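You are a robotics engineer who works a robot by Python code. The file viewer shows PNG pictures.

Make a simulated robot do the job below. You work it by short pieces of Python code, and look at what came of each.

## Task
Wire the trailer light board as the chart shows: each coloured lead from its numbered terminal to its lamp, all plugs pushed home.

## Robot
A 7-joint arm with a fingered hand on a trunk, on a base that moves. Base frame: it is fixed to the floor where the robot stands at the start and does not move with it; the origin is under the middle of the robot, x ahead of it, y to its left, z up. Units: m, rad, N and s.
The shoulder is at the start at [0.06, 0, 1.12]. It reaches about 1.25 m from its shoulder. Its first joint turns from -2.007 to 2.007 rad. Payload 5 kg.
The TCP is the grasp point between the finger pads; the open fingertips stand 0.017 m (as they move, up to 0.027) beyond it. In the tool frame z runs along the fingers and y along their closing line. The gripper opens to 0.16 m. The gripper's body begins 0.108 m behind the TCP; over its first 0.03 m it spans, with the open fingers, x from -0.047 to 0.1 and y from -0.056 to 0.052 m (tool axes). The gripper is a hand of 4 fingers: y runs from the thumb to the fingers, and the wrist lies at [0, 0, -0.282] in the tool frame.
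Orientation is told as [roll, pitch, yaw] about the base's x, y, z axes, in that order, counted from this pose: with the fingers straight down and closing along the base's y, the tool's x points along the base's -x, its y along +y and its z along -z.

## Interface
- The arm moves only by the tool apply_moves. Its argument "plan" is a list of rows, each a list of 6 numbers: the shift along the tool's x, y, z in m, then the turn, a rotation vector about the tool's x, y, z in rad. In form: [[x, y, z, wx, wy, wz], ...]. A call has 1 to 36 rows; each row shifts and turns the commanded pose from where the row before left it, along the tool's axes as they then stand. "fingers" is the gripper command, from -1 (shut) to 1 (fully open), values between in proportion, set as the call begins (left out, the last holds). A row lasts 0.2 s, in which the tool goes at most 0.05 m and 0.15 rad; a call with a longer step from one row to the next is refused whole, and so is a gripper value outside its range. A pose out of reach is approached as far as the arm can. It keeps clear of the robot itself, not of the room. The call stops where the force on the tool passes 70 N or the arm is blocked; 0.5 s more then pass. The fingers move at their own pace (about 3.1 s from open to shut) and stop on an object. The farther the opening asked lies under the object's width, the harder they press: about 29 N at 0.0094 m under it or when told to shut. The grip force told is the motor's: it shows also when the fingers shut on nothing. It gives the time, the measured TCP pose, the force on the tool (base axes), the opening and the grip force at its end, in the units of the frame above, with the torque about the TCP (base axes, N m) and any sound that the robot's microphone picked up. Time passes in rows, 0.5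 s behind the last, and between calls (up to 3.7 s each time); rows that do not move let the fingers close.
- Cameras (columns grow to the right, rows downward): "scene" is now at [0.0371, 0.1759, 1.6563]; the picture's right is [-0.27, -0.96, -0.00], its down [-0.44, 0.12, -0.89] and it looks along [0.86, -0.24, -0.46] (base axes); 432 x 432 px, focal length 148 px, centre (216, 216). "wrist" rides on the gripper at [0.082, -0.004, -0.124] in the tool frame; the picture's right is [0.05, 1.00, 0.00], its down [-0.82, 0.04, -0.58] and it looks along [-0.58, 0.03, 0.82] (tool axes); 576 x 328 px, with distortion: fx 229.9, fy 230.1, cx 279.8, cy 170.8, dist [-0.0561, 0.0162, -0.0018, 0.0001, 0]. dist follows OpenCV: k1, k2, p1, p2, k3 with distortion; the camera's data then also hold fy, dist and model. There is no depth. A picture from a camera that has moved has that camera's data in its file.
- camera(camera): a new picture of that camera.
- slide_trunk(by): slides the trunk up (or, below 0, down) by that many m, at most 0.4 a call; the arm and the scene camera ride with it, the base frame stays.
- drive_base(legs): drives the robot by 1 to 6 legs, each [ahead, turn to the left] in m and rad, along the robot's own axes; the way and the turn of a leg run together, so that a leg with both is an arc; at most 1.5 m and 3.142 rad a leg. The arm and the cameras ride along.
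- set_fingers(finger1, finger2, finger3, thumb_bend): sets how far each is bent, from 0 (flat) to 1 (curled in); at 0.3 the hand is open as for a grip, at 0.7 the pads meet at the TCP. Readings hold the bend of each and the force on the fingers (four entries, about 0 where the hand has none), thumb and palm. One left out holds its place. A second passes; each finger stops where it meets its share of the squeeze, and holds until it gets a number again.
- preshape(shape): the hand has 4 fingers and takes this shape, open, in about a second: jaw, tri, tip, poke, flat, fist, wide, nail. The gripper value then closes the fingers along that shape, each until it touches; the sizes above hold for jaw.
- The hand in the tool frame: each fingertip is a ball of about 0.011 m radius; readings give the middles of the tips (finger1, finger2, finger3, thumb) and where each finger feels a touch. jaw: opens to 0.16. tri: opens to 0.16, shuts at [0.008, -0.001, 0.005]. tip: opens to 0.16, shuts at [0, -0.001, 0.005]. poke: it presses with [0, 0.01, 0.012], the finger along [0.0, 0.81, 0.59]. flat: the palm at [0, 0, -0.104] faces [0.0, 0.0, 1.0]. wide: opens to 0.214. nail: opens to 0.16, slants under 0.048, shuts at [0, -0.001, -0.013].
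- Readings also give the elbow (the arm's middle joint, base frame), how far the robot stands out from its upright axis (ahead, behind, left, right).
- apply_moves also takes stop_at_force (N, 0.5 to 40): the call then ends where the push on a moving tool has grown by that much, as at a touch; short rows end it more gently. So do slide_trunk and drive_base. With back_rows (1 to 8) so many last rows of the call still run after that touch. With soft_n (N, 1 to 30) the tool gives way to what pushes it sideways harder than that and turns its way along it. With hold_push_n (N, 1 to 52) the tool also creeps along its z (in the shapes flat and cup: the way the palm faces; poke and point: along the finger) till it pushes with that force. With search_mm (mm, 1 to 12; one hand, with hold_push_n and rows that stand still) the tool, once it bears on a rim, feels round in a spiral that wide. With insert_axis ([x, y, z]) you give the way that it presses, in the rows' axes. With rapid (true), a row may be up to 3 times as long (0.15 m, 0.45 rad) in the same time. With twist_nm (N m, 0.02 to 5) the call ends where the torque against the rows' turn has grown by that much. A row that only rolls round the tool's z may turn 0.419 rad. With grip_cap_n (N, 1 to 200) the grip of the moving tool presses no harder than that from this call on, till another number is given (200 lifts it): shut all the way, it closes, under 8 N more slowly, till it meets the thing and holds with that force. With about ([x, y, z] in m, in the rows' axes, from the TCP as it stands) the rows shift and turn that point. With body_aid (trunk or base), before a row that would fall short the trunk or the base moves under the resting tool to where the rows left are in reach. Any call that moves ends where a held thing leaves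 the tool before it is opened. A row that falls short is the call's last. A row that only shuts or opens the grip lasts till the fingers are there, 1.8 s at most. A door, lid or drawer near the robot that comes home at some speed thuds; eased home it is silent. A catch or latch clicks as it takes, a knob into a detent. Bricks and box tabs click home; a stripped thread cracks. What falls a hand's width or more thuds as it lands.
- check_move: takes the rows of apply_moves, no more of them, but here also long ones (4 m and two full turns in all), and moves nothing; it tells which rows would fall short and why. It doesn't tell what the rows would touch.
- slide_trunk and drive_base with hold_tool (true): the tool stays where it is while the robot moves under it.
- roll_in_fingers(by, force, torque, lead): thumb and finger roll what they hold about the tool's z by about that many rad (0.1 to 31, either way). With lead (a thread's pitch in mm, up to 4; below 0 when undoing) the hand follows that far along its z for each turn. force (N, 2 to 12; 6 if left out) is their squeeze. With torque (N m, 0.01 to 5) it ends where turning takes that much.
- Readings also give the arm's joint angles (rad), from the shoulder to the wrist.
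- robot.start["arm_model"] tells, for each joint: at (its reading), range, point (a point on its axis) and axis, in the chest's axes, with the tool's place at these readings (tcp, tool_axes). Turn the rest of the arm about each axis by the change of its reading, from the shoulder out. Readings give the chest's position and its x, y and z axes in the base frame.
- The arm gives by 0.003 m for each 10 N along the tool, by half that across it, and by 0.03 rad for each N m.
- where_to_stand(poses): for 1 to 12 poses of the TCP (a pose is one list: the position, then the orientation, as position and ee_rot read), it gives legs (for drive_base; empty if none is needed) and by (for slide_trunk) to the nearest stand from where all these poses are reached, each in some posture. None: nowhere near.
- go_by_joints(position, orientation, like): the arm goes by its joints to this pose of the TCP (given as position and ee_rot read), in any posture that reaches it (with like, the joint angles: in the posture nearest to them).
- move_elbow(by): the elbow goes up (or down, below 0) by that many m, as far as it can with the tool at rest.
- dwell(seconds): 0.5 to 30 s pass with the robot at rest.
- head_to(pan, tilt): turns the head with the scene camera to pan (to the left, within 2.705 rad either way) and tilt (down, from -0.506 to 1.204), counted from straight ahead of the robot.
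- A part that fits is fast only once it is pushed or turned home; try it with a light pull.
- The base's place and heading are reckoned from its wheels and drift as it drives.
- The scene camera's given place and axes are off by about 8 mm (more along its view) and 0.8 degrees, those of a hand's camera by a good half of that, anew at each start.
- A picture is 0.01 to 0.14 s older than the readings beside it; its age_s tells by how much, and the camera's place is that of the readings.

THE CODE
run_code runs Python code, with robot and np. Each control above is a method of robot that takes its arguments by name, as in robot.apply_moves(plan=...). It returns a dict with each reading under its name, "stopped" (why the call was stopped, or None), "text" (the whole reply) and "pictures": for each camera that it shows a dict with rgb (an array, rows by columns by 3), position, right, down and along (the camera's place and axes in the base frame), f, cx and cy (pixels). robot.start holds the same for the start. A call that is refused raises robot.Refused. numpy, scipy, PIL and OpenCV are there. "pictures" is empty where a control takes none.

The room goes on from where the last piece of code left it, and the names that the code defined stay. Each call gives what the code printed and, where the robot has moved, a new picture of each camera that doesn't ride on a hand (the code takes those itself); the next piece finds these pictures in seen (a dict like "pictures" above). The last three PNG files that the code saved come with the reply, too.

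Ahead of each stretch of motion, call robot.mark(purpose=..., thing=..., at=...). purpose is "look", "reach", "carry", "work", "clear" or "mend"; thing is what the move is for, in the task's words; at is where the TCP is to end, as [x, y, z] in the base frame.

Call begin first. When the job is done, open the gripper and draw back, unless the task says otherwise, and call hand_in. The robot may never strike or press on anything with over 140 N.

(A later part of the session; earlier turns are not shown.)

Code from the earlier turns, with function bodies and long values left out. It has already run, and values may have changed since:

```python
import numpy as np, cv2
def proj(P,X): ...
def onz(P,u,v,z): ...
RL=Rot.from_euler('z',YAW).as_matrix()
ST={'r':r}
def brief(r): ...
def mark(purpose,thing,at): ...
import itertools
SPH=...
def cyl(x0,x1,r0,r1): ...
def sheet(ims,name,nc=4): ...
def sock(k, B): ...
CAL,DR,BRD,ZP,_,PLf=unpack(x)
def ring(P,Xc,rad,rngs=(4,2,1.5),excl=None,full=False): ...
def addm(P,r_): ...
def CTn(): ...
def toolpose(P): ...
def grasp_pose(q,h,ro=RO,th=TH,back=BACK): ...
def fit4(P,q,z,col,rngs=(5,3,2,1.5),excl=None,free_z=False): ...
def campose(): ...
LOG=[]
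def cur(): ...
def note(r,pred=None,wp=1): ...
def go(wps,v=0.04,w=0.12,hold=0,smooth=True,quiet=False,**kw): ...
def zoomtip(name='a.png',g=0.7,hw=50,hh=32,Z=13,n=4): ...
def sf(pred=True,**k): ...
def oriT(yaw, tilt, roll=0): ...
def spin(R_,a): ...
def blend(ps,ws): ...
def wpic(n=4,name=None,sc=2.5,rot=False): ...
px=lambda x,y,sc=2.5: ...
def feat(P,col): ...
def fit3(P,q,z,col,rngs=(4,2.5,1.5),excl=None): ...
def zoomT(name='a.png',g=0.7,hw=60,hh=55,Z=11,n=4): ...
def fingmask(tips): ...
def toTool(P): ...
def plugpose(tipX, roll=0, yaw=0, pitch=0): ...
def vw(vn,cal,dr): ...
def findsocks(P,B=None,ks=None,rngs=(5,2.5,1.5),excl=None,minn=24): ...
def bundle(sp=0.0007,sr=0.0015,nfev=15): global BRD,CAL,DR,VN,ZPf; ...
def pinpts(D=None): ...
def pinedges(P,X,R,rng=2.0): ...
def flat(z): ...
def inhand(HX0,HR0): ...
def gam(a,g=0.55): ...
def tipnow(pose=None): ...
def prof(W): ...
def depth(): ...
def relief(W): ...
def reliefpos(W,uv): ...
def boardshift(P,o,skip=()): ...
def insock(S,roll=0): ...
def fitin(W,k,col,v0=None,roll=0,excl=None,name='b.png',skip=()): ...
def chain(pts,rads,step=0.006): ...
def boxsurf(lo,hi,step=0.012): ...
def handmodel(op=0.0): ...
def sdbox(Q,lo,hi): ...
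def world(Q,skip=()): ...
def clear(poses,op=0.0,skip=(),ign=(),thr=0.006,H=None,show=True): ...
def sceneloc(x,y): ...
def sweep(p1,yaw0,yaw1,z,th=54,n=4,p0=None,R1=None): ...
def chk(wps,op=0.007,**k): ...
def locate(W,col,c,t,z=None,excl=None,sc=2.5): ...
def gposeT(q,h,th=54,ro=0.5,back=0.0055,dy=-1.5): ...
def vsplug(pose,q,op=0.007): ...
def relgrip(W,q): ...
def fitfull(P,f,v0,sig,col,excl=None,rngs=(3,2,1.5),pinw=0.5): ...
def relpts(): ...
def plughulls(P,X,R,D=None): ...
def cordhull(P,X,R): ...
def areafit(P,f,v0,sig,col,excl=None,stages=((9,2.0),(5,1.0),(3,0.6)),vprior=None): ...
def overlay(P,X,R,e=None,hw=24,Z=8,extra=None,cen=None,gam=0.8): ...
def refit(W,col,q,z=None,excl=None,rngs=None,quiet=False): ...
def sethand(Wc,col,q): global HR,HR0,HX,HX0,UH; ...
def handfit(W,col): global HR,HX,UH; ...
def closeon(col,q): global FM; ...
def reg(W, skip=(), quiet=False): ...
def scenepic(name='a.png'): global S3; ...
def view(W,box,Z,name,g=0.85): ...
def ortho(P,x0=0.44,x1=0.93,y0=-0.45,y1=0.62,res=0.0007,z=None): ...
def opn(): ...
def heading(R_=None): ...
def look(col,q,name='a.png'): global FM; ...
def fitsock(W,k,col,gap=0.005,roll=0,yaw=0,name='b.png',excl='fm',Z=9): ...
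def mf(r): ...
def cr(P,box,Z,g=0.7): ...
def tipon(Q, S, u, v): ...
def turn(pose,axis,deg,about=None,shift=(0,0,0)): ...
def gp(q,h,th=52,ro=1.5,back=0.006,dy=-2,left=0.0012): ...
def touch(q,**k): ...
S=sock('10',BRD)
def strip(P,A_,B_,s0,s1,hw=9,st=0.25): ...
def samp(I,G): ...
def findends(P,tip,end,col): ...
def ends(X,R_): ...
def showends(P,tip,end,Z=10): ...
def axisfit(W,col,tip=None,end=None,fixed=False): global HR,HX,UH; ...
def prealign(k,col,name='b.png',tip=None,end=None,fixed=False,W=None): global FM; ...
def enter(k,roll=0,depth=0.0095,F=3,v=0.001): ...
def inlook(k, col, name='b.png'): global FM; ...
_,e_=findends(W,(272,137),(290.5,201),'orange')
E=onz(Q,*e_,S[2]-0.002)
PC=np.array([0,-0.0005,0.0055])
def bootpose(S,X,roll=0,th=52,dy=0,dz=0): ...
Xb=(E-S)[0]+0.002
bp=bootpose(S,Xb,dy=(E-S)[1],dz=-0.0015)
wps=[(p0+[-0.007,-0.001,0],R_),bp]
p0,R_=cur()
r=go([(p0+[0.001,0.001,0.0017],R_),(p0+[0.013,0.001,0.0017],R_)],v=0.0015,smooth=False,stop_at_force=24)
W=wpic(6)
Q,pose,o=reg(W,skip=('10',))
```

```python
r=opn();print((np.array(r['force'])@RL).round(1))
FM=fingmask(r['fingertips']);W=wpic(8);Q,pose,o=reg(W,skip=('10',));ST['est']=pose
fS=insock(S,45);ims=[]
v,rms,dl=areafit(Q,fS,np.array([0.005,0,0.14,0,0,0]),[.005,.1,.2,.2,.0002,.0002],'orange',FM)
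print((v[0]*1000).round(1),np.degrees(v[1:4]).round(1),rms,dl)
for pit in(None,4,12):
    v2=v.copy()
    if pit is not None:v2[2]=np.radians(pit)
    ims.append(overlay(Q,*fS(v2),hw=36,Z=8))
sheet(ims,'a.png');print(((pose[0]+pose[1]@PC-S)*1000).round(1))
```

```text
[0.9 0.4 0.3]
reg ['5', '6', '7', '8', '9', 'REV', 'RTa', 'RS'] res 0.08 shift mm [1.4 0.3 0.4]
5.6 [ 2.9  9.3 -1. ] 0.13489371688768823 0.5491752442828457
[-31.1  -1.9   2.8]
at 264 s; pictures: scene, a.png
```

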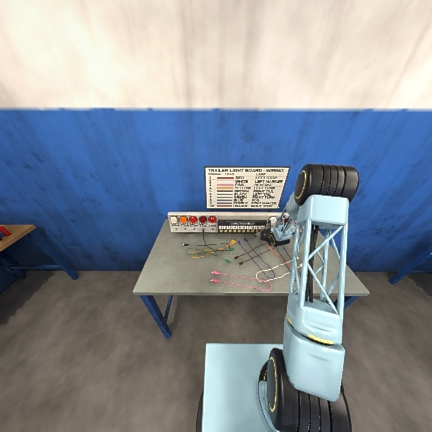

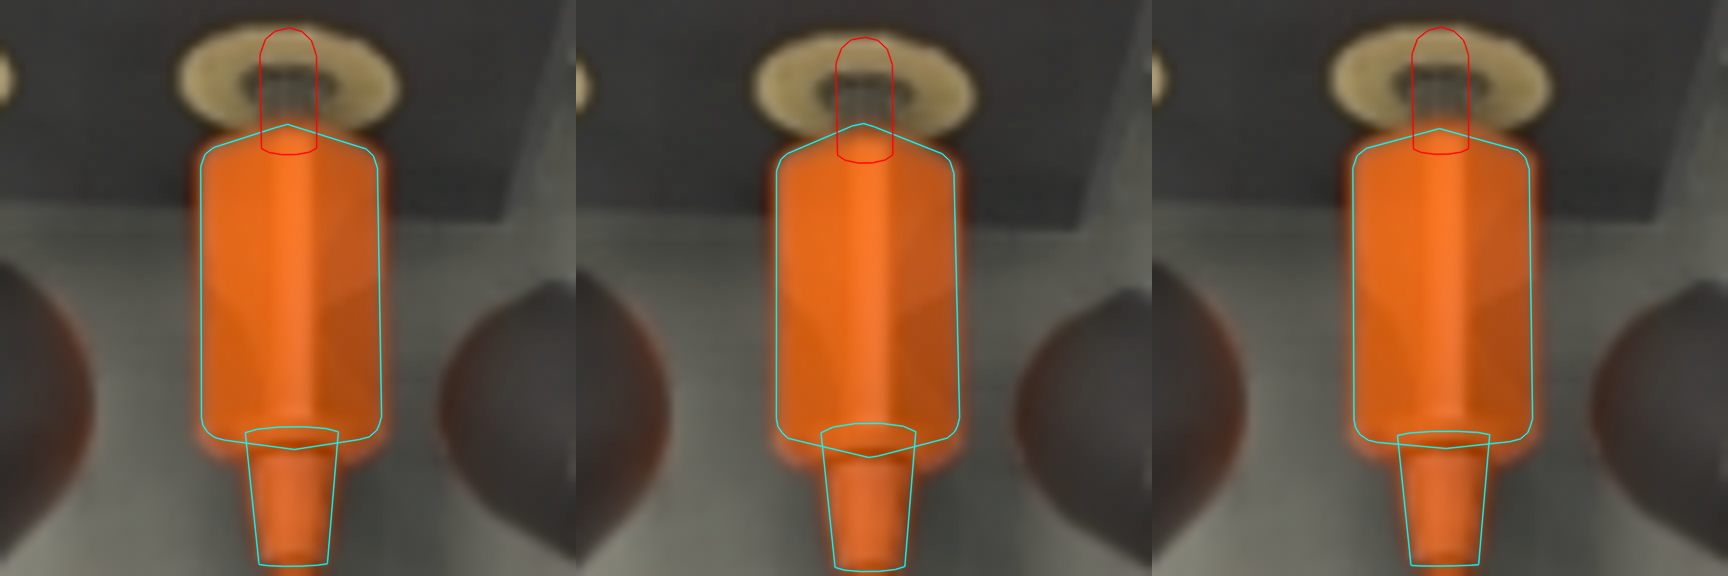

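```python
def boxpts(D):
    h=np.array([D['L'],D['W'],D['H']])/2-D['rr'];out=[]
    for s in itertools.product([-1,1],repeat=3):
        s=np.array(s);m=(SPH*s>=-1e-9).all(1);out.append(s*h+SPH[m]*D['rr']+([-0.0018,0,0] if s[0]<0 else [0,0,0]))
    return np.vstack(out)
def relpts(): return cyl(-0.0143,-0.0236,0.0041,0.0031)
mark('mend','orange plug in terminal 10',bootpose(S,-0.019)[0])
r=go([bootpose(S,-0.025,dy=-0.001,dz=-0.0042)],v=0.005,smooth=False,quiet=True,grip_cap_n=200)
r=sf(finger2=0.725,thumb_bend=0.70)
W=wpic(6);Q,pose,o=reg(W,skip=('10',));ST['est']=pose
view(W,(235,110,325,205),9,'a.png',0.7);print(((pose[0]+pose[1]@PC-S)*1000).round(1))
```

```text
t 266.4 p [ 0.8573 -0.1438  0.8946] F [-0.3  4.7  0.2] gap 0.1254 grip 17.0 ff [0.0, 15.3, 0.1, 0.0, 19.1, 0.1] q [0.241, 0.695, -0.014, 2.04, -0.431, -0.531, 1.794] stop None ['mean force: [-2.0, -0.12, 0.23]', 'touch: [-, [0.0005, 0.018, 0.0072], -, [0.0028, 0.0001, 0.0032]]']
   [[0.0301, 0.1264, -0.0167], [0.0003, 0.0247, 0.0088], [-0.0307, -0.0248, -0.0528], [0.0001, -0.0082, 0.0037]] [0.0, 0.62, 1.0, 0.71]
reg ['5', '6', '7', '8', '9', 'REV', 'RTa', 'RS'] res 0.07 shift mm [ 0.9 -0.4 -0.6]
[-24.3   2.4  -3.7]
at 267 s; pictures: scene, a.png
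```

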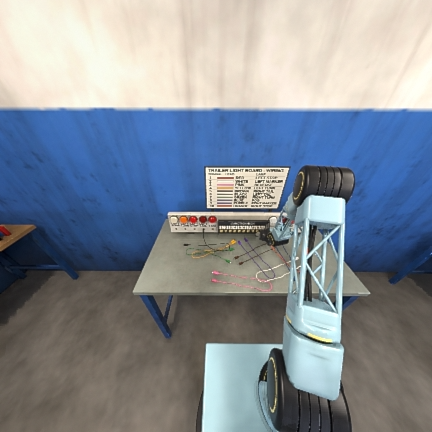

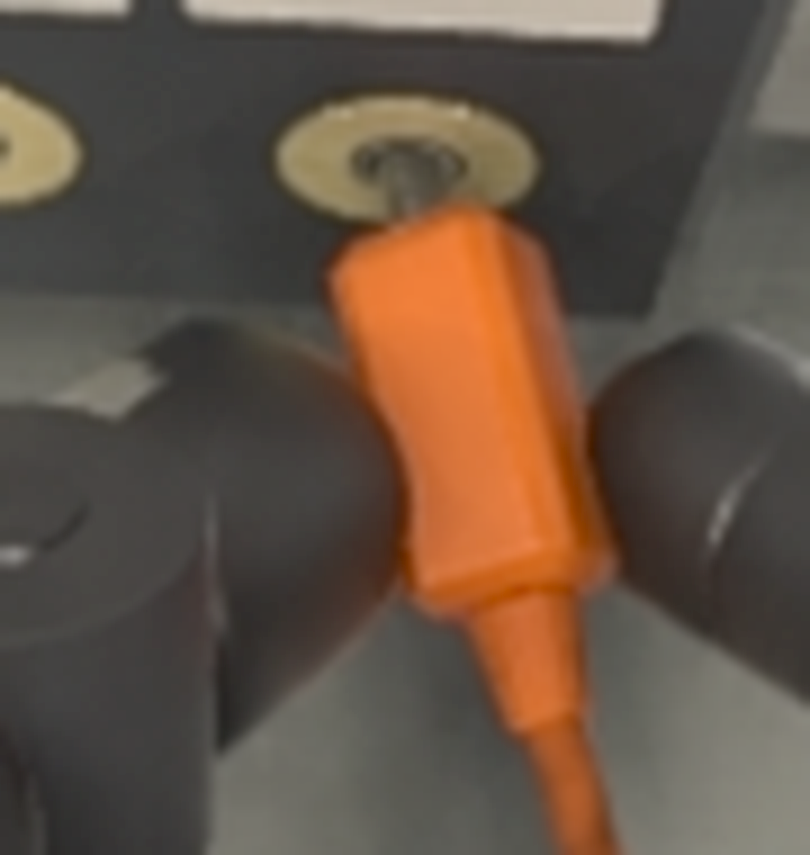

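```python
tg=turn(pose,'z',-10,about=S+[0.002,0,0],shift=(0,0.0035,0.0022))
clear([tg,(tg[0]+[0.006,0,0],tg[1])],0.0,thr=0.02)
r=go([tg],v=0.004,w=0.04,hold=3);print(mf(r),r['fingertips'])
def sockfit(k,col,roll0,name='a.png',gap=0.005):
    global FM
    FM=fingmask(ST['r']['fingertips']);W=wpic(6);Q,pose,o=reg(W,skip=(k,),quiet=True);ST['est']=pose;S=sock(k,BRD);fS=insock(S,roll0)
    v,rms,dl=areafit(Q,fS,np.array([gap,0,0,0,0,0]),[.005,.15,.12,.25,.0003,.0002],col,FM)
    print(k,'gap',(v[0]*1000).round(1),'yaw,pitch,roll',(np.degrees(v[1:4])+[0,0,roll0]).round(1),'side',(v[4]*1000).round(1),'rms',round(rms,2),'dil',round(dl,2),'PC-S',((pose[0]+pose[1]@PC-S)*1000).round(1),'rings',len(o))
    X,R_=fS(v);uv=proj(Q,X)[0].round().astype(int);im=overlay(Q,X,R_,hw=40,Z=8);sheet([im,cr(W,(uv[0]-40,uv[1]-40,uv[0]+40,uv[1]+40),8)],name);return v
v=sockfit('10','orange',-30)
```

```text
clearance mm {'f2/box': (5.3, 1), 'th/box': (-1.4, 1)}
t 268.6 p [ 0.8578 -0.1376  0.8948] F [-1.2 -1.2 -1.1] gap 0.1183 grip 13.8 ff [0.1, 14.3, 0.0, 0.0, 13.1, 0.0] q [0.068, 0.689, -0.129, 2.056, -0.108, -0.511, 1.733] stop None ['mean force: [0.79, -1.06, -0.64]', 'touch: [-, [-0.0012, 0.0201, 0.0072], -, [0.0024, 0.0065, 0.0021]]', "joints allow a turn about the tool's z of: [3.491, -5.061]"]
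  est [ 0.8577 -0.1369  0.8951] err [-0.002  -0.003  -0.0023] 0.0061
[-0.55 -1.2  -0.64] [[0.0301, 0.1264, -0.0167], [0.0007, 0.0265, 0.0101], [-0.0307, -0.0248, -0.0528], [0.0001, -0.0017, -0.001]]
10 gap 8.3 yaw,pitch,roll [ 12.2   3.6 -75.3] side -0.4 rms 0.13 dil -0.14 PC-S [-24.5   7.1  -2.8] rings 7
at 269 s; pictures: scene, a.png
```

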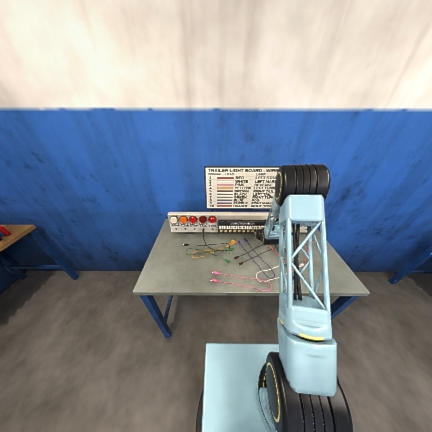

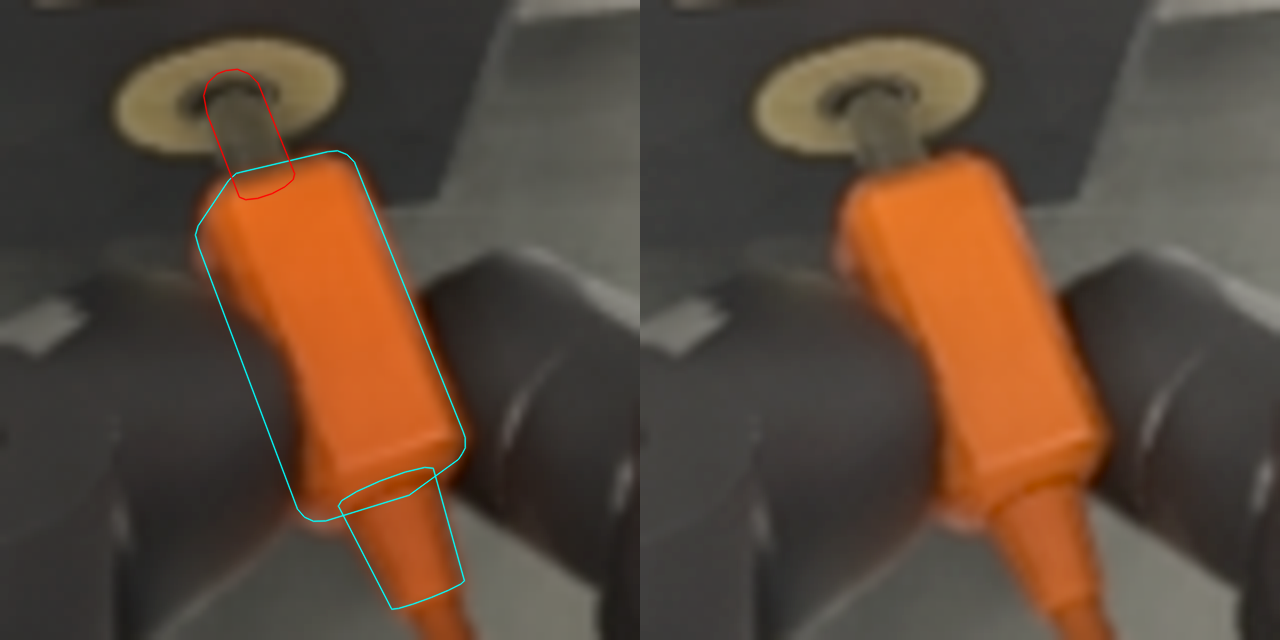

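```python
r=sf(finger2=0.725)
v=sockfit('10','orange',10,gap=0.007)
for r_,_,_ in LOG[-45:]:
    tt=r_['fingertips'];print(r_['t'],r_['bend'][1],r_['bend'][3],tt[1][1:],tt[3][1:],r_['finger forces'][1],r_['finger forces'][4])
```

```text
t 269.9 p [ 0.8579 -0.1373  0.895 ] F [-0.7 -1.6  0.2] gap 0.1317 grip 13.5 ff [0.0, 13.5, 0.1, 0.0, 13.1, 0.0] q [0.068, 0.689, -0.129, 2.056, -0.108, -0.513, 1.733] stop None ['mean force: [0.58, -1.18, -0.33]', 'touch: [-, [0.0012, 0.008, 0.0058], -, [-0.0009, -0.0054, 0.0036]]']
   [[0.0301, 0.1264, -0.0167], [0.0001, 0.0145, 0.0061], [-0.0296, -0.0259, -0.0536], [0.0004, -0.0141, 0.0048]] [0.0, 0.68, 1.0, 0.69]
10 gap 8.8 yaw,pitch,roll [ 3.  -0.5 11.6] side -0.4 rms 0.17 dil -0.18 PC-S [-24.1   7.4  -3. ] rings 8
169.7 0.7 0.68 [0.0106, 0.0059] [-0.0189, 0.0053] 6.7 6.5
174.5 0.72 0.37 [0.0067, 0.0041] [-0.0146, 0.0029] 0.0 0.1
175.7 0.64 0.63 [0.0221, 0.006] [-0.0274, 0.0047] 0.0 0.0
178.7 0.64 0.63 [0.0224, 0.0069] [-0.0274, 0.0047] 0.0 0.1
180.2 0.64 0.63 [0.0224, 0.0069] [-0.0274, 0.0047] 0.1 0.0
182.2 0.64 0.63 [0.0224, 0.0069] [-0.0259, 0.0045] 0.1 1.0
183.6 0.7 0.67 [0.0109, 0.0058] [-0.0206, 0.005] 3.8 6.7
188.1 0.71 0.66 [0.0088, 0.0048] [-0.023, 0.0058] 3.9 3.8
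191.7 0.71 0.66 [0.0088, 0.0048] [-0.023, 0.0058] 4.0 3.9
196.2 0.71 0.66 [0.0088, 0.0048] [-0.023, 0.0058] 4.0 4.0
199.5 0.71 0.66 [0.0088, 0.0048] [-0.023, 0.0058] 3.8 3.9
211.9 0.71 0.66 [0.0088, 0.0048] [-0.023, 0.0058] 3.9 3.8
216.7 0.71 0.66 [0.0088, 0.0048] [-0.023, 0.0058] 3.7 3.7
225.1 0.71 0.66 [0.0088, 0.0048] [-0.023, 0.0058] 3.8 3.5
226.6 0.71 0.66 [0.0088, 0.0048] [-0.023, 0.0058] 3.9 3.6
228.3 0.71 0.66 [0.0095, 0.004] [-0.023, 0.0058] 3.9 3.9
229.6 0.71 0.66 [0.0078, 0.0035] [-0.023, 0.0058] 3.9 3.7
231.5 0.71 0.66 [0.0078, 0.0035] [-0.023, 0.0058] 4.3 4.4
232.2 0.71 0.66 [0.0078, 0.0035] [-0.023, 0.0058] 4.1 4.0
233.3 0.71 0.66 [0.0078, 0.0035] [-0.023, 0.0058] 3.6 3.2
234.2 0.71 0.66 [0.0078, 0.0035] [-0.023, 0.0058] 3.5 3.2
235.9 0.71 0.66 [0.0078, 0.0035] [-0.023, 0.0058] 3.7 3.6
237.0 0.71 0.66 [0.0078, 0.0035] [-0.023, 0.0058] 3.4 3.0
238.7 0.72 0.37 [0.0058, 0.0041] [-0.0203, 0.0053] 0.0 0.0
240.0 0.65 0.63 [0.0219, 0.006] [-0.0264, 0.0039] 0.0 0.1
241.8 0.64 0.63 [0.0219, 0.006] [-0.0264, 0.0039] 0.1 0.0
242.7 0.64 0.63 [0.0219, 0.006] [-0.0264, 0.0039] 0.0 0.0
244.7 0.64 0.63 [0.0228, 0.0054] [-0.0264, 0.0039] 0.0 0.0
245.0 0.64 0.63 [0.0228, 0.0054] [-0.0264, 0.0039] 0.0 0.0
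246.3 0.66 0.7 [0.0182, 0.0073] [-0.013, 0.0033] 7.0 7.7
248.5 0.64 0.71 [0.0225, 0.0082] [-0.0091, 0.0017] 8.0 8.0
250.1 0.64 0.71 [0.0225, 0.0082] [-0.0091, 0.0017] 8.0 8.0
250.9 0.64 0.71 [0.0225, 0.0082] [-0.0091, 0.0017] 8.0 8.0
253.0 0.63 0.72 [0.023, 0.0084] [-0.008, 0.0005] 7.8 8.1
255.5 0.65 0.74 [0.0201, 0.0081] [-0.0041, -0.0015] 5.9 6.9
256.8 0.64 0.65 [0.0231, 0.0069] [-0.0171, 0.001] 0.0 9.2
258.7 0.64 0.63 [0.0231, 0.0069] [-0.0265, 0.0044] 0.0 0.1
259.3 0.64 0.63 [0.0231, 0.0069] [-0.0265, 0.0044] 0.1 0.0
260.5 0.66 0.71 [0.018, 0.0096] [-0.0078, 0.0034] 8.8 7.5
263.1 0.69 0.69 [0.0124, 0.0071] [-0.0113, 0.0041] 6.1 8.1
264.4 0.64 0.63 [0.0219, 0.0068] [-0.0281, 0.0049] 0.0 0.1
265.2 0.64 0.63 [0.0219, 0.0068] [-0.0269, 0.0051] 0.0 0.1
266.4 0.62 0.71 [0.0247, 0.0088] [-0.0082, 0.0037] 15.3 19.1
268.6 0.61 0.76 [0.0265, 0.0101] [-0.0017, -0.001] 14.3 13.1
269.9 0.68 0.69 [0.0145, 0.0061] [-0.0141, 0.0048] 13.5 13.1
at 270 s; pictures: scene, a.png
```

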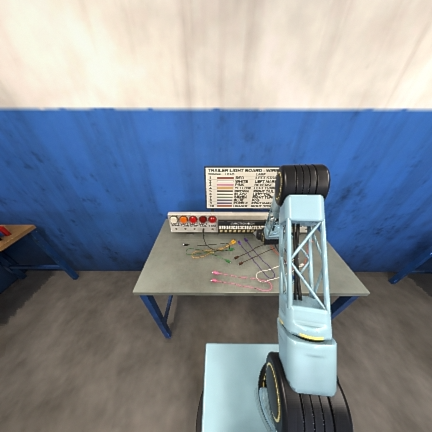

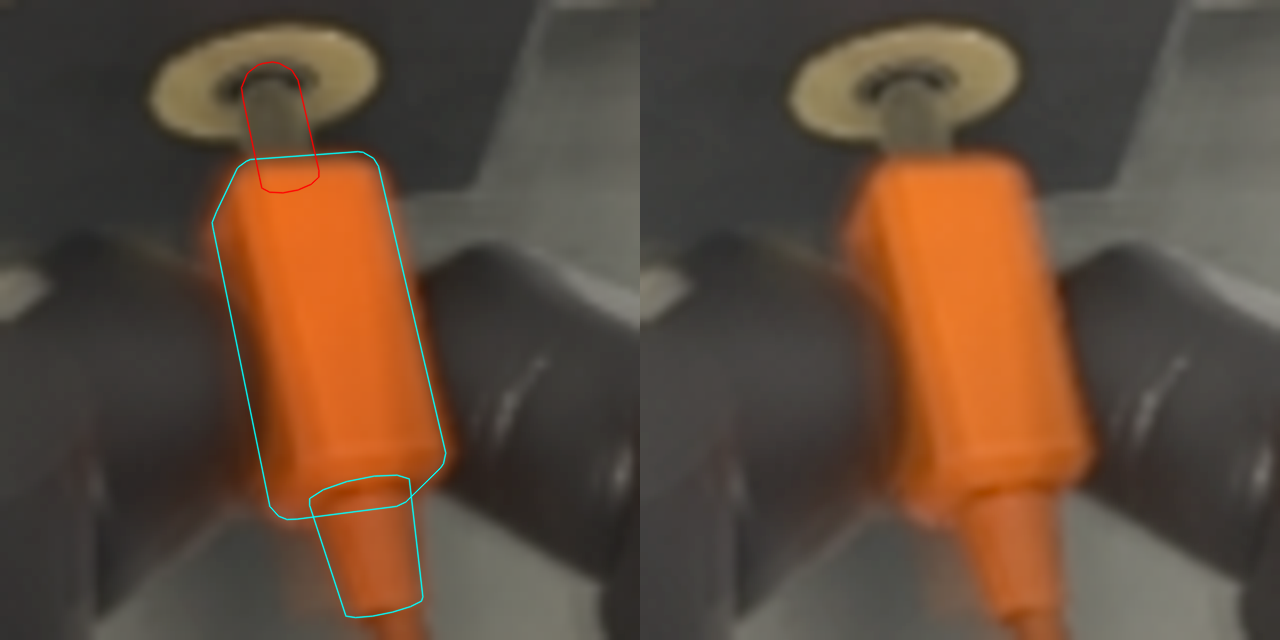

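```python
rc=robot.camera(camera='wrist');print(rc['text'][:900])
if 'fingertips' in rc:ST['r']=rc
v=sockfit('10','orange',10,gap=0.008)
```

```text
taken
10 gap 8.9 yaw,pitch,roll [ 3.2 -0.7 11.3] side -0.7 rms 0.16 dil -0.18 PC-S [-24.1   7.5  -3. ] rings 7
at 270 s; pictures: a.png
```

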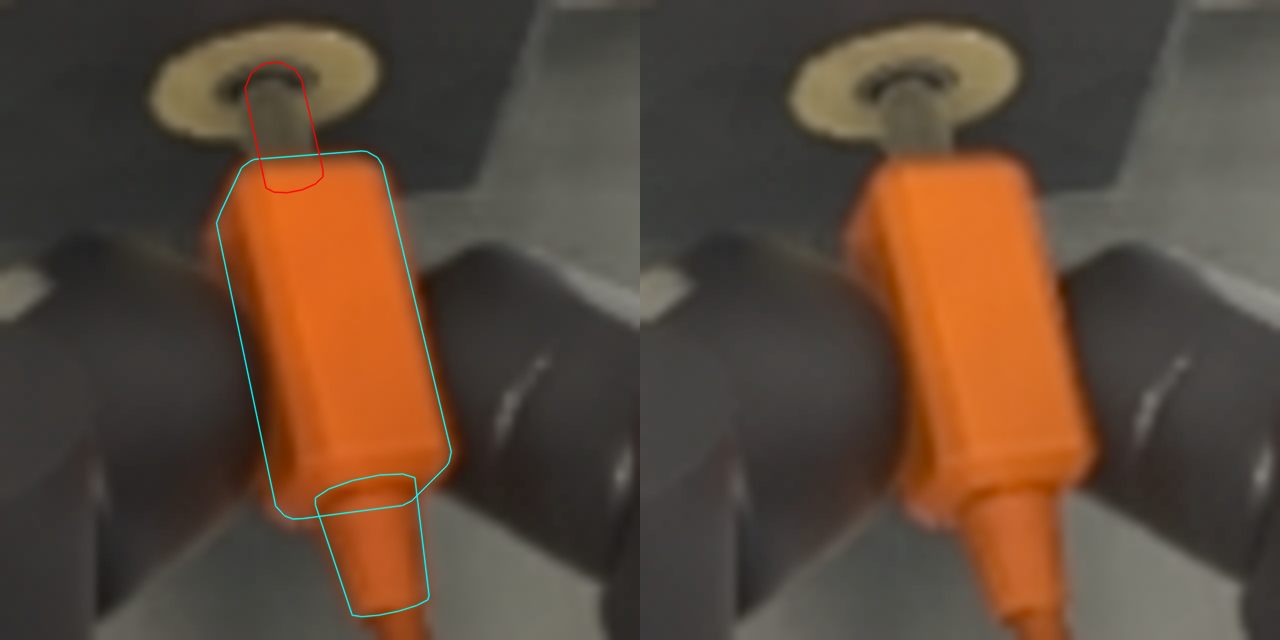

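```python
pose=cur();tg=turn(pose,'z',-3,about=S,shift=(0,0.0004,0.001))
mark('work','orange plug into terminal 10',tg[0]+[0.009,0,0])
r=go([tg,(tg[0]+[0.006,0,0],tg[1])],v=0.001,w=0.03,smooth=False,stop_at_force=8);print(r['fingertips'])
v=sockfit('10','orange',10,gap=0.006)
```

```text
t 272.9 p [ 0.8599 -0.1362  0.8971] F [-1.1 -0.1  0.6] gap 0.1213 grip 15.9 ff [0.1, 16.0, 0.1, 0.0, 16.1, 0.1] q [0.0, 0.695, -0.176, 2.049, 0.007, -0.494, 1.707] stop stopped in row 9: the force on the tool changed by as much as was asked; the commanded pose now lies on the row's line, as far along as the tool got ['touch: [-, [0.0001, 0.0182, 0.0049], -, [-0.0002, 0.0041, 0.0044]]', "joints allow a turn about the tool's z of: [3.316, -5.061]", "stopped in row 9: the force on the tool changed by as much as was asked; the commanded pose now lies on the row's line, as far along as the tool got"]
  est [ 0.8601 -0.1362  0.8967] err [-0.0056 -0.0006  0.0005] 0.0063
[[0.0301, 0.1264, -0.0167], [-0.0003, 0.0256, 0.0081], [-0.0296, -0.0259, -0.0536], [-0.0005, -0.0053, 0.0006]]
10 gap 8.1 yaw,pitch,roll [ 3.6 -0.8 18.2] side -1.2 rms 0.13 dil 0.1 PC-S [-22.   9.  -2.] rings 8
at 273 s; pictures: scene, a.png
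```

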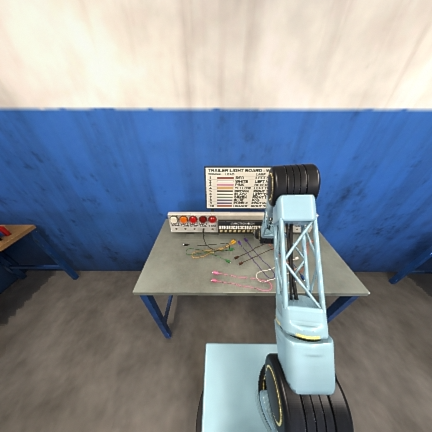

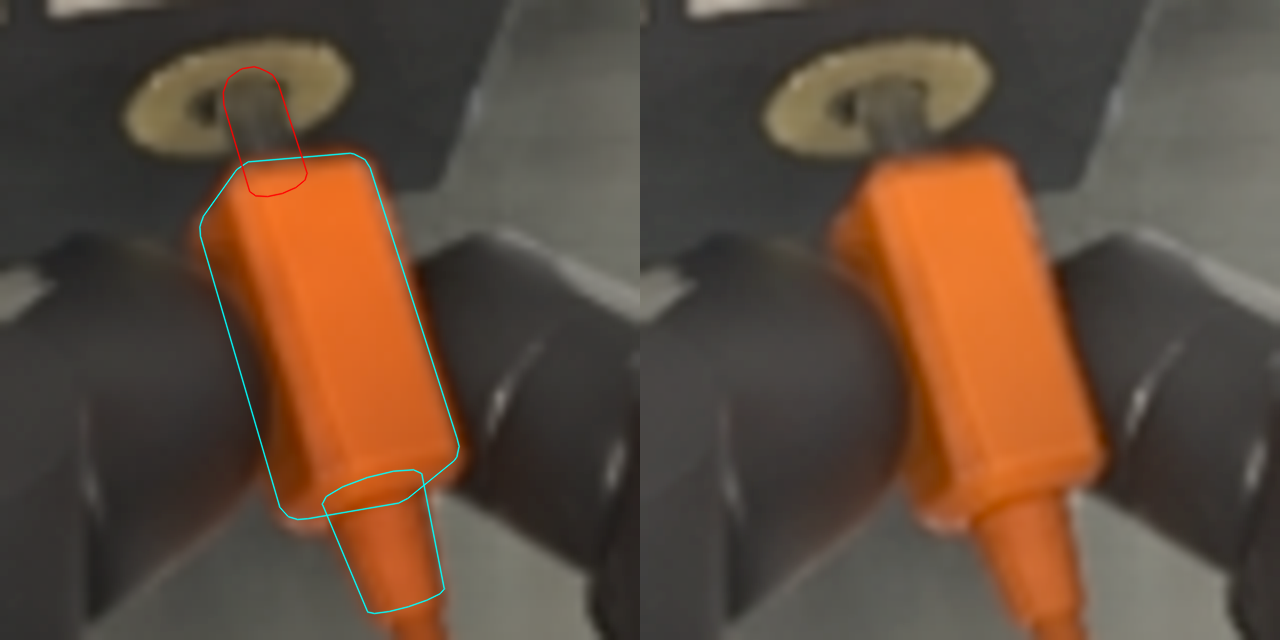

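```python
W=wpic(8);Q,pose,o=reg(W,skip=('10',));ST['est']=pose
def wire(P,X,R_,hw=40,Z=8,cen=None,g=0.7):
    uv=(proj(P,X)[0] if cen is None else np.array(cen)).round().astype(int);x0,y0=uv-hw;im=cr(P,(x0,y0,x0+2*hw,y0+2*hw),Z,g)
    T=lambda q:np.round(((proj(P,np.array(q)@R_.T+X)-[x0,y0])+.5)*Z*16-8).astype(np.int32)
    w_,c_=0.0061,0.0045;oc=[(w_,c_),(c_,w_),(-c_,w_),(-w_,c_),(-w_,-c_),(-c_,-w_),(c_,-w_),(w_,-c_)];cd=R_.T@(P['position']-X)
    for x_ in(0.0125,-0.0143):cv2.polylines(im,[T([(x_,a_,b_) for a_,b_ in oc])],True,(0,255,255),1,cv2.LINE_AA,4)
    for a_,b_ in oc:
        if a_*cd[1]+b_*cd[2]>0:cv2.polylines(im,[T([(0.0125,a_,b_),(-0.0143,a_,b_)])],False,(0,255,255),1,cv2.LINE_AA,4)
    for H,c in zip(plughulls(P,X,R_)[1:],((0,255,0),(255,0,0))):cv2.polylines(im,[np.round(((H-[x0,y0])+.5)*Z*16-8).astype(np.int32)],True,c,1,cv2.LINE_AA,4)
    return im
ims=[];fS=insock(S,18)
for pit in(-6,1,8):
    v,rms,dl=areafit(Q,fS,np.array([0.008,0.05,np.radians(pit),0,0,0]),[.005,.15,.001,.25,.0007,.0002],'orange',FM)
    print(pit,(v[0]*1000).round(1),np.degrees(v[1:4]).round(1),(v[4:]*1000).round(1),round(rms,3),round(dl,2));ims.append(wire(Q,*fS(v),hw=38,Z=8,cen=(291,163)))
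sheet(ims,'a.png')
```

```text
reg ['5', '6', '7', '8', '9', 'REV', 'RTa', 'RS'] res 1.03 shift mm [1.1 0.4 0.4]
-6 8.8 [ 2.4 -6.  -0.8] [-1.4  0.1] 0.12 0.02
1 7.9 [ 3.6  1.  -1.2] [-1.5  0.1] 0.112 0.15
8 7.2 [ 4.9  8.  -5.2] [-1.5  0.1] 0.124 0.39
at 273 s; pictures: a.png
```

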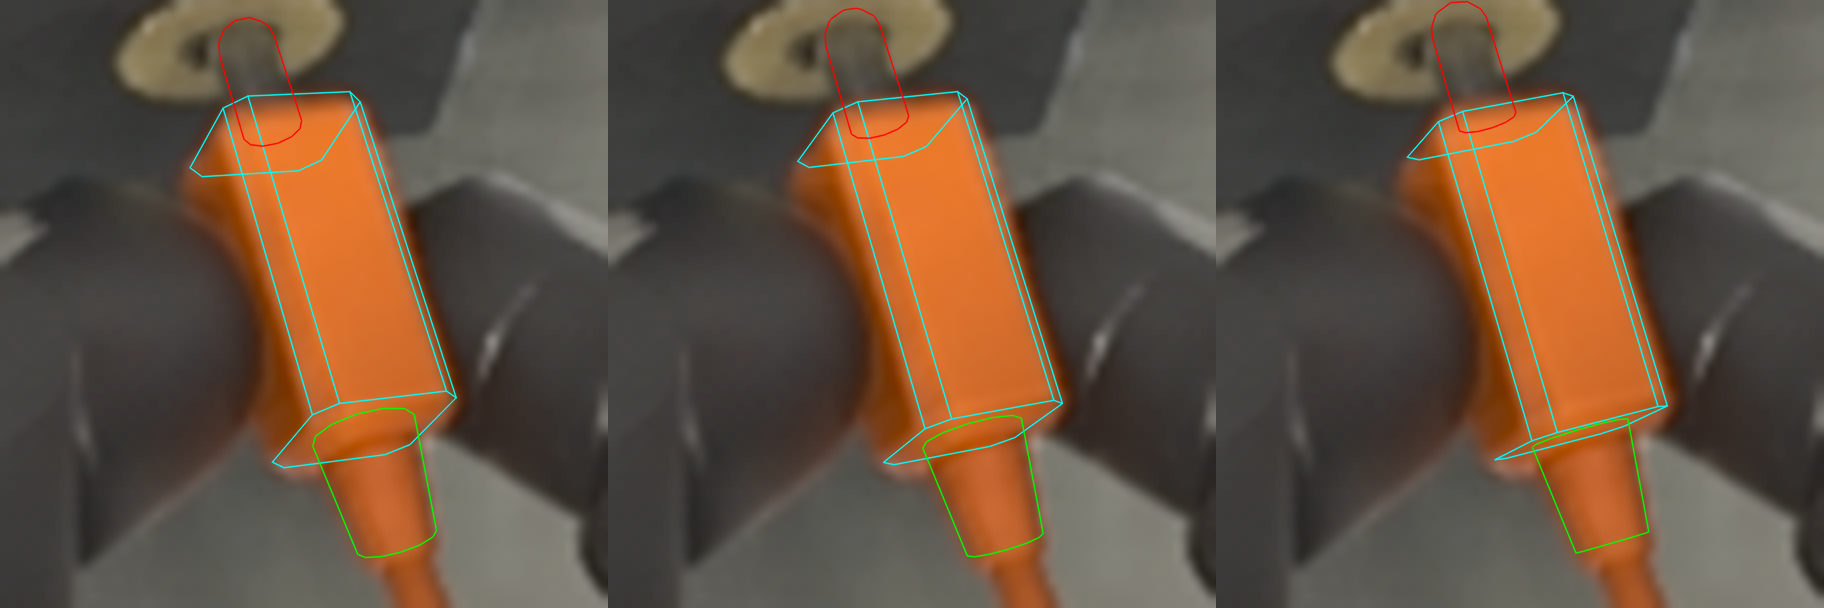

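```python
pose=cur();tg=turn(turn(pose,'z',-3.3,about=S),'y',-5,about=S,shift=(-0.0008,0.0014,0))
clear([tg,(tg[0]+[0.009,0,0],tg[1])],0.0,thr=0.02)
r=go([tg],v=0.003,w=0.03,smooth=False)
def feel(F,mm=3,n=3):
    ax=cur()[1].T@np.array([1.,0,0]);p0=cur()[0]
    r=robot.apply_moves(plan=[[0.]*6]*n,hold_push_n=F,search_mm=mm,insert_axis=[float(x_) for x_ in ax]);note(r);brief(r);print('moved',((cur()[0]-p0)*1000).round(1),r['fingertips']);return r
r=feel(12)
v=sockfit('10','orange',18,gap=0.005)
```

```text
clearance mm {'f2/box': (2.2, 1), 'th/board': (14.0, 1), 'th/box': (-8.0, 1)}
t 273.9 p [ 0.8609 -0.1305  0.8944] F [-0.6  0.6  0.1] gap 0.1213 grip 16.3 ff [0.0, 15.9, 0.0, 0.0, 15.9, 0.1] q [-0.035, 0.723, -0.19, 2.077, 0.098, -0.625, 1.71] stop None ['touch: [-, [0.0006, 0.018, 0.0048], -, [-0.0001, 0.004, 0.0046]]', "joints allow a turn about the tool's z of: [3.316, -4.538]"]
  est [ 0.8611 -0.1319  0.8946] err [-0.0002  0.0024  0.    ] 0.0099
t 280.6 p [ 0.8684 -0.1313  0.8926] F [-3.4  0.8  0.6] gap 0.1188 grip 16.7 ff [0.1, 16.2, 0.0, 0.0, 17.1, 0.0] q [-0.091, 0.735, -0.222, 2.037, 0.253, -0.552, 1.684] stop stopped in row 3: it sank and bears again, or is held from two sides; the commanded pose is now the measured one ['mean force: [-2.98, -4.94, 0.04]', 'touch: [-, [-0.0003, 0.0201, 0.0048], -, [-0.0001, 0.0054, 0.0036]]', "joints allow a turn about the tool's z of: [3.142, -4.712]", 'the tool went since the first touch: [0.0026, 0.0057, -0.0024]', 'stopped in row 3: it sank and bears again, or is held from two sides; the commanded pose is now the measured one']
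moved [ 7.2  0.9 -2.9] [[0.0301, 0.1264, -0.0167], [0.0008, 0.0256, 0.0093], [-0.0296, -0.0259, -0.0536], [-0.0005, -0.0033, -0.0015]]
10 gap 5.3 yaw,pitch,roll [-2.1  1.7 18.7] side -0.6 rms 0.1 dil -0.29 PC-S [-14.   12.5  -7.1] rings 7
at 281 s; pictures: scene, a.png
```

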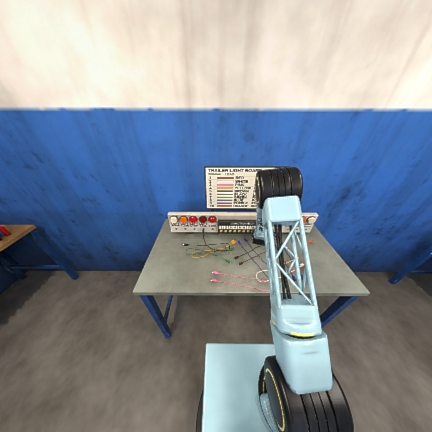

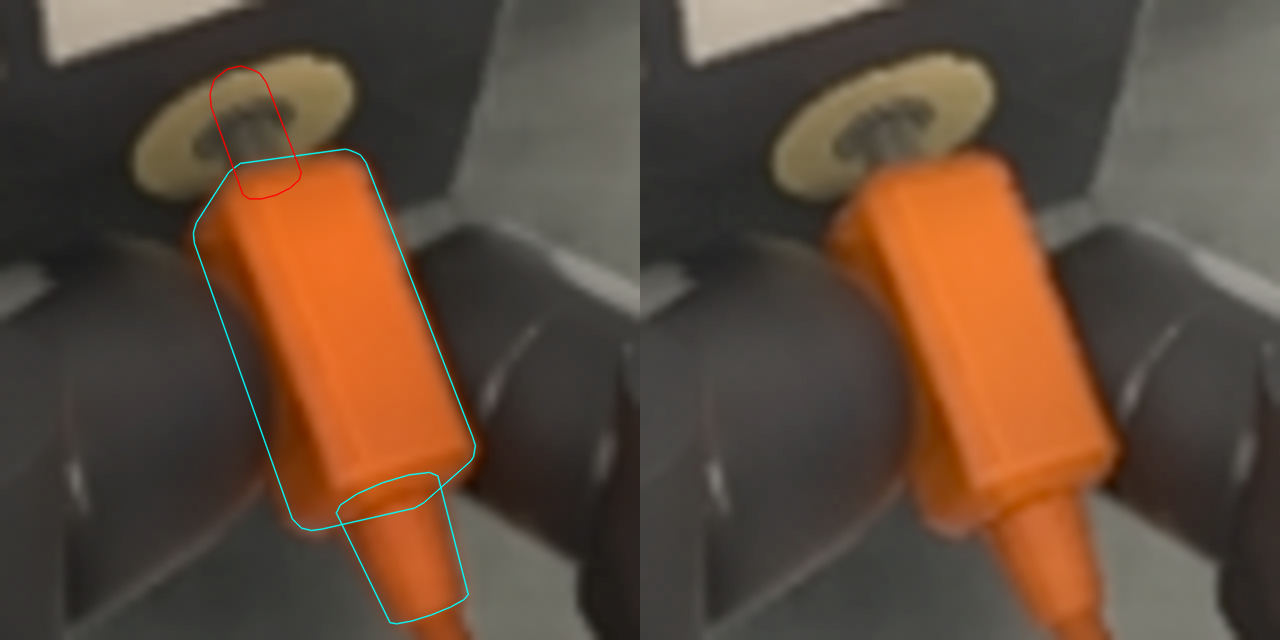

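```python
p0,R_=cur()
r=go([(p0+[0.011,-0.0005,0.0003],R_)],v=0.0012,smooth=False,stop_at_force=24);print(r['fingertips'])
v=sockfit('10','orange',18,gap=0.001)
```

```text
t 283.1 p [ 0.8747 -0.1299  0.8902] F [-15.1   3.9   0.2] gap 0.1167 grip 19.3 ff [0.0, 16.9, 0.0, 0.1, 21.1, 0.1] q [-0.096, 0.744, -0.223, 2.018, 0.269, -0.534, 1.679] stop None ['touch: [-, [-0.0005, 0.0201, 0.0044], -, [0.0014, 0.0079, 0.0011]]', "joints allow a turn about the tool's z of: [3.142, -4.712]"]
  est [ 0.8745 -0.1291  0.8898] err [-0.0054  0.0022 -0.0013] 0.0098
[[0.0301, 0.1264, -0.0167], [0.0005, 0.0271, 0.0103], [-0.0296, -0.0259, -0.0536], [-0.0004, -0.0008, -0.0038]]
10 gap 5.1 yaw,pitch,roll [-0.4  3.8 24.7] side -0.6 rms 0.11 dil -0.21 PC-S [-8.2 13.9 -9.3] rings 5
at 283 s; pictures: scene, a.png
```

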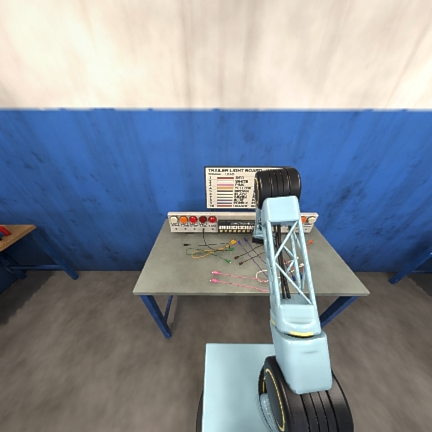

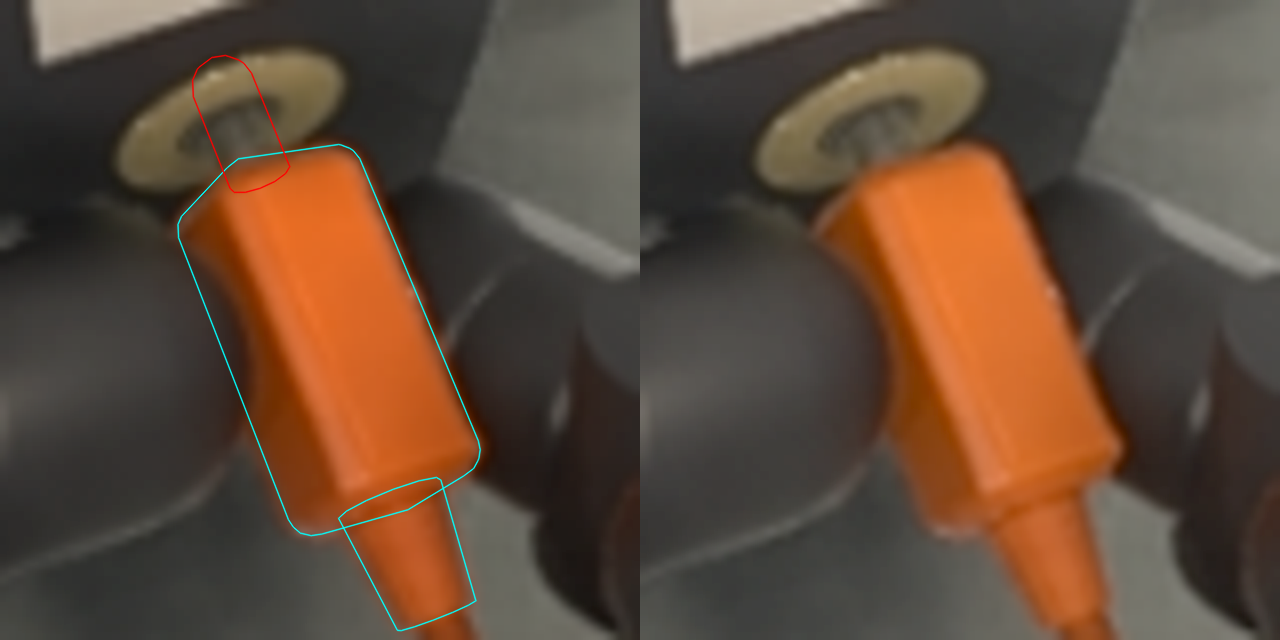

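```python
PC=np.array([0.0015,-0.0005,0.0032])
p0,R_=cur()
r=go([(p0+[-0.0055,0,0.001],R_)],v=0.004,smooth=False,quiet=True,grip_cap_n=16);print((np.array(r['force'])@RL).round(1))
r=robot.set_fingers(finger2=0.59,thumb_bend=0.65);note(r,cur(),3);print((np.array(r['force'])@RL).round(1),r['finger forces'],r['fingertips'])
v=sockfit('10','orange',20,gap=0.005)
```

```text
[-7.4 -4.8 -0.3]
[-15.1  -5.3   0.6] [0.0, 0.0, 0.1, 0.1, 14.9, 0.1] [[0.0295, 0.128, -0.0177], [-0.0001, 0.0322, 0.007], [-0.0296, -0.0259, -0.0536], [0.0001, -0.0135, -0.0019]]
10 gap 4.9 yaw,pitch,roll [-5.8  0.1 21. ] side -0.2 rms 0.12 dil -0.07 PC-S [-14.8   9.4  -4. ] rings 7
at 285 s; pictures: scene, a.png
```

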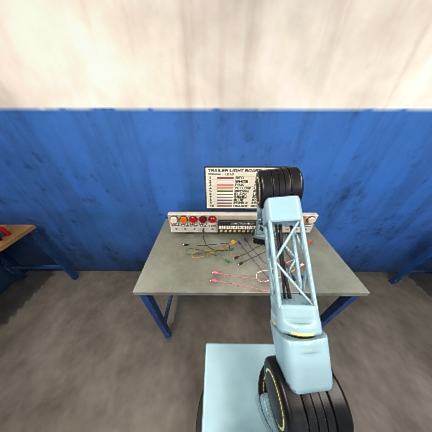

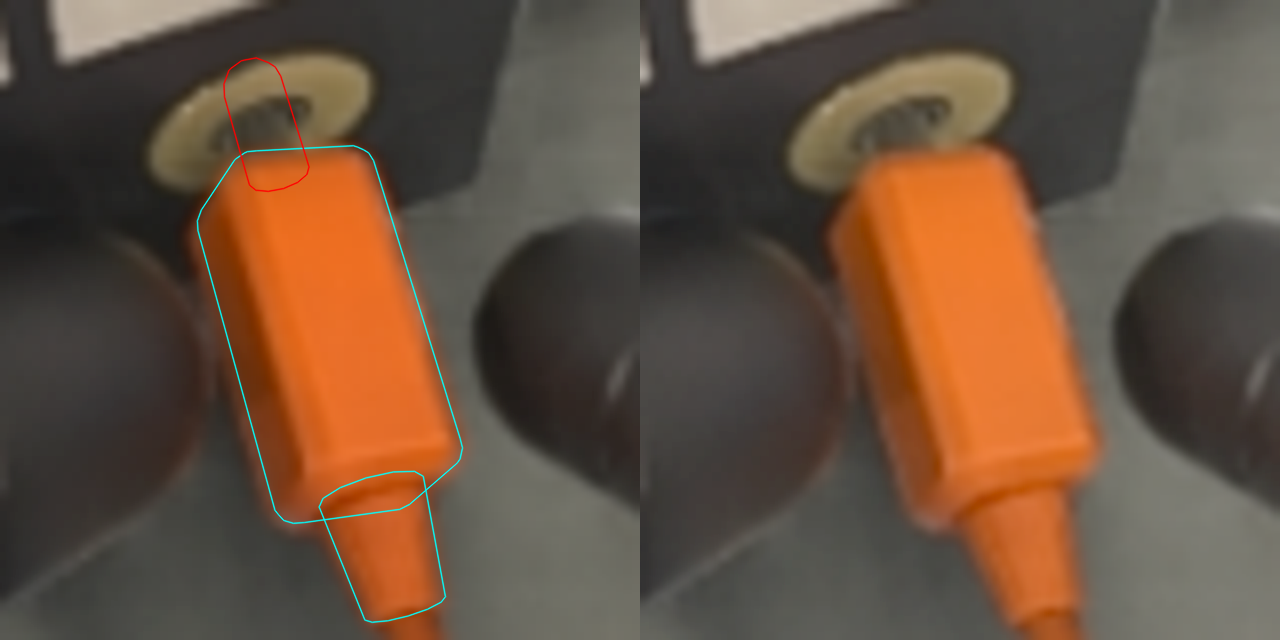

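```python
p0,R_=cur()
mark('work','orange plug into terminal 10',bootpose(S,-0.034)[0])
wps=[(p0+[-0.012,-0.002,0],R_),bootpose(S,-0.039,dy=0.003,dz=-0.002)]
r=go(wps,v=0.008,w=0.08);print(r['fingertips'])
v=sockfit('10','orange',20,gap=0.005)
```

```text
t 287.6 p [ 0.8494 -0.14    0.8952] F [ 0.2 -0.8  0. ] gap 0.1416 grip 0.1 ff [0.1, 0.0, 0.1, 0.0, 0.0, 0.1] q [0.244, 0.686, -0.009, 2.063, -0.419, -0.539, 1.782] stop None ["joints allow a turn about the tool's z of: [3.665, -5.934]"]
  est [ 0.8496 -0.14    0.8946] err [0.0042 0.0027 0.0012] 0.0069
[[0.0295, 0.128, -0.0177], [0.0008, 0.033, 0.0064], [-0.0296, -0.0259, -0.0536], [0.0002, -0.0235, 0.0033]]
10 gap 4.6 yaw,pitch,roll [-4.8  2.3 22.9] side 0.1 rms 0.09 dil 0.25 PC-S [-33.3   5.6  -1.3] rings 8
at 288 s; pictures: scene, a.png
```

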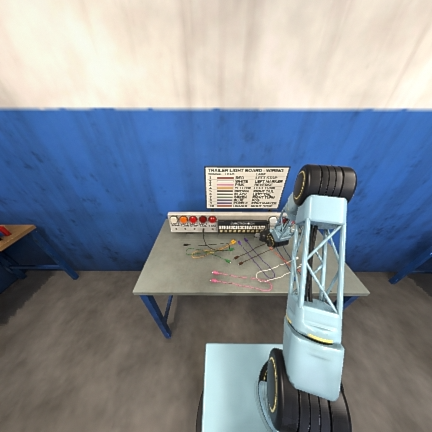

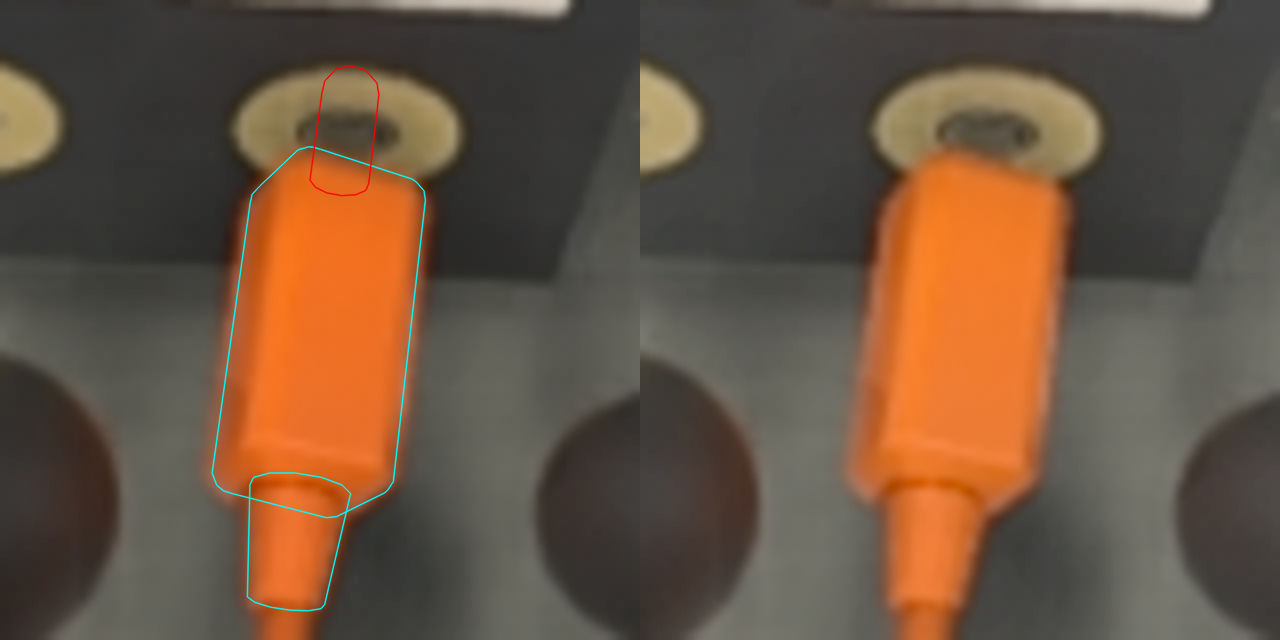

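```python
r=go([bootpose(S,-0.0385,dy=0.003,dz=-0.0016)],v=0.006,smooth=False,quiet=True)
r=sf(finger2=0.73,thumb_bend=0.695)
r=go([bootpose(S,-0.038,dy=0.0005,dz=-0.0003)],v=0.002,smooth=False,hold=1);print(r['fingertips'])
v=sockfit('10','orange',20,gap=0.005)
```

```text
t 289.5 p [ 0.8449 -0.1423  0.895 ] F [-0.6 -0.6 -0.6] gap 0.1328 grip 2.1 ff [0.0, 2.0, 0.0, 0.0, 1.5, 0.0] q [0.244, 0.682, -0.014, 2.075, -0.41, -0.546, 1.778] stop None ['mean force: [-0.5, -0.48, -0.19]', 'touch: [-, [0.0057, 0.01, 0.0074], -, [0.0021, -0.0052, 0.0111]]']
   [[0.0295, 0.128, -0.0177], [0.0006, 0.0175, 0.0051], [-0.0296, -0.0259, -0.0536], [0.0008, -0.0149, 0.0037]] [0.0, 0.67, 1.0, 0.69]
t 290.8 p [ 0.844  -0.1455  0.8958] F [-7.8  2.6 -0.8] gap 0.1324 grip 4.3 ff [0.0, 2.6, 0.0, 0.0, 6.8, 0.0] q [0.241, 0.679, -0.019, 2.075, -0.408, -0.543, 1.773] stop None ['touch: [-, [0.0044, 0.0081, 0.0094], -, [0.0013, -0.0055, 0.0108]]', "joints allow a turn about the tool's z of: [3.665, -5.934]"]
  est [ 0.8453 -0.1453  0.8957] err [-0.0021 -0.0002  0.0001] 0.0044
[[0.0295, 0.128, -0.0177], [0.0003, 0.0152, 0.0064], [-0.0296, -0.0259, -0.0536], [0.0005, -0.0141, 0.0057]]
10 gap 5.2 yaw,pitch,roll [ 0.6  2.6 10.2] side -0.2 rms 0.08 dil 0.69 PC-S [-39.2   1.   -0.4] rings 8
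at 291 s; pictures: scene, a.png
```

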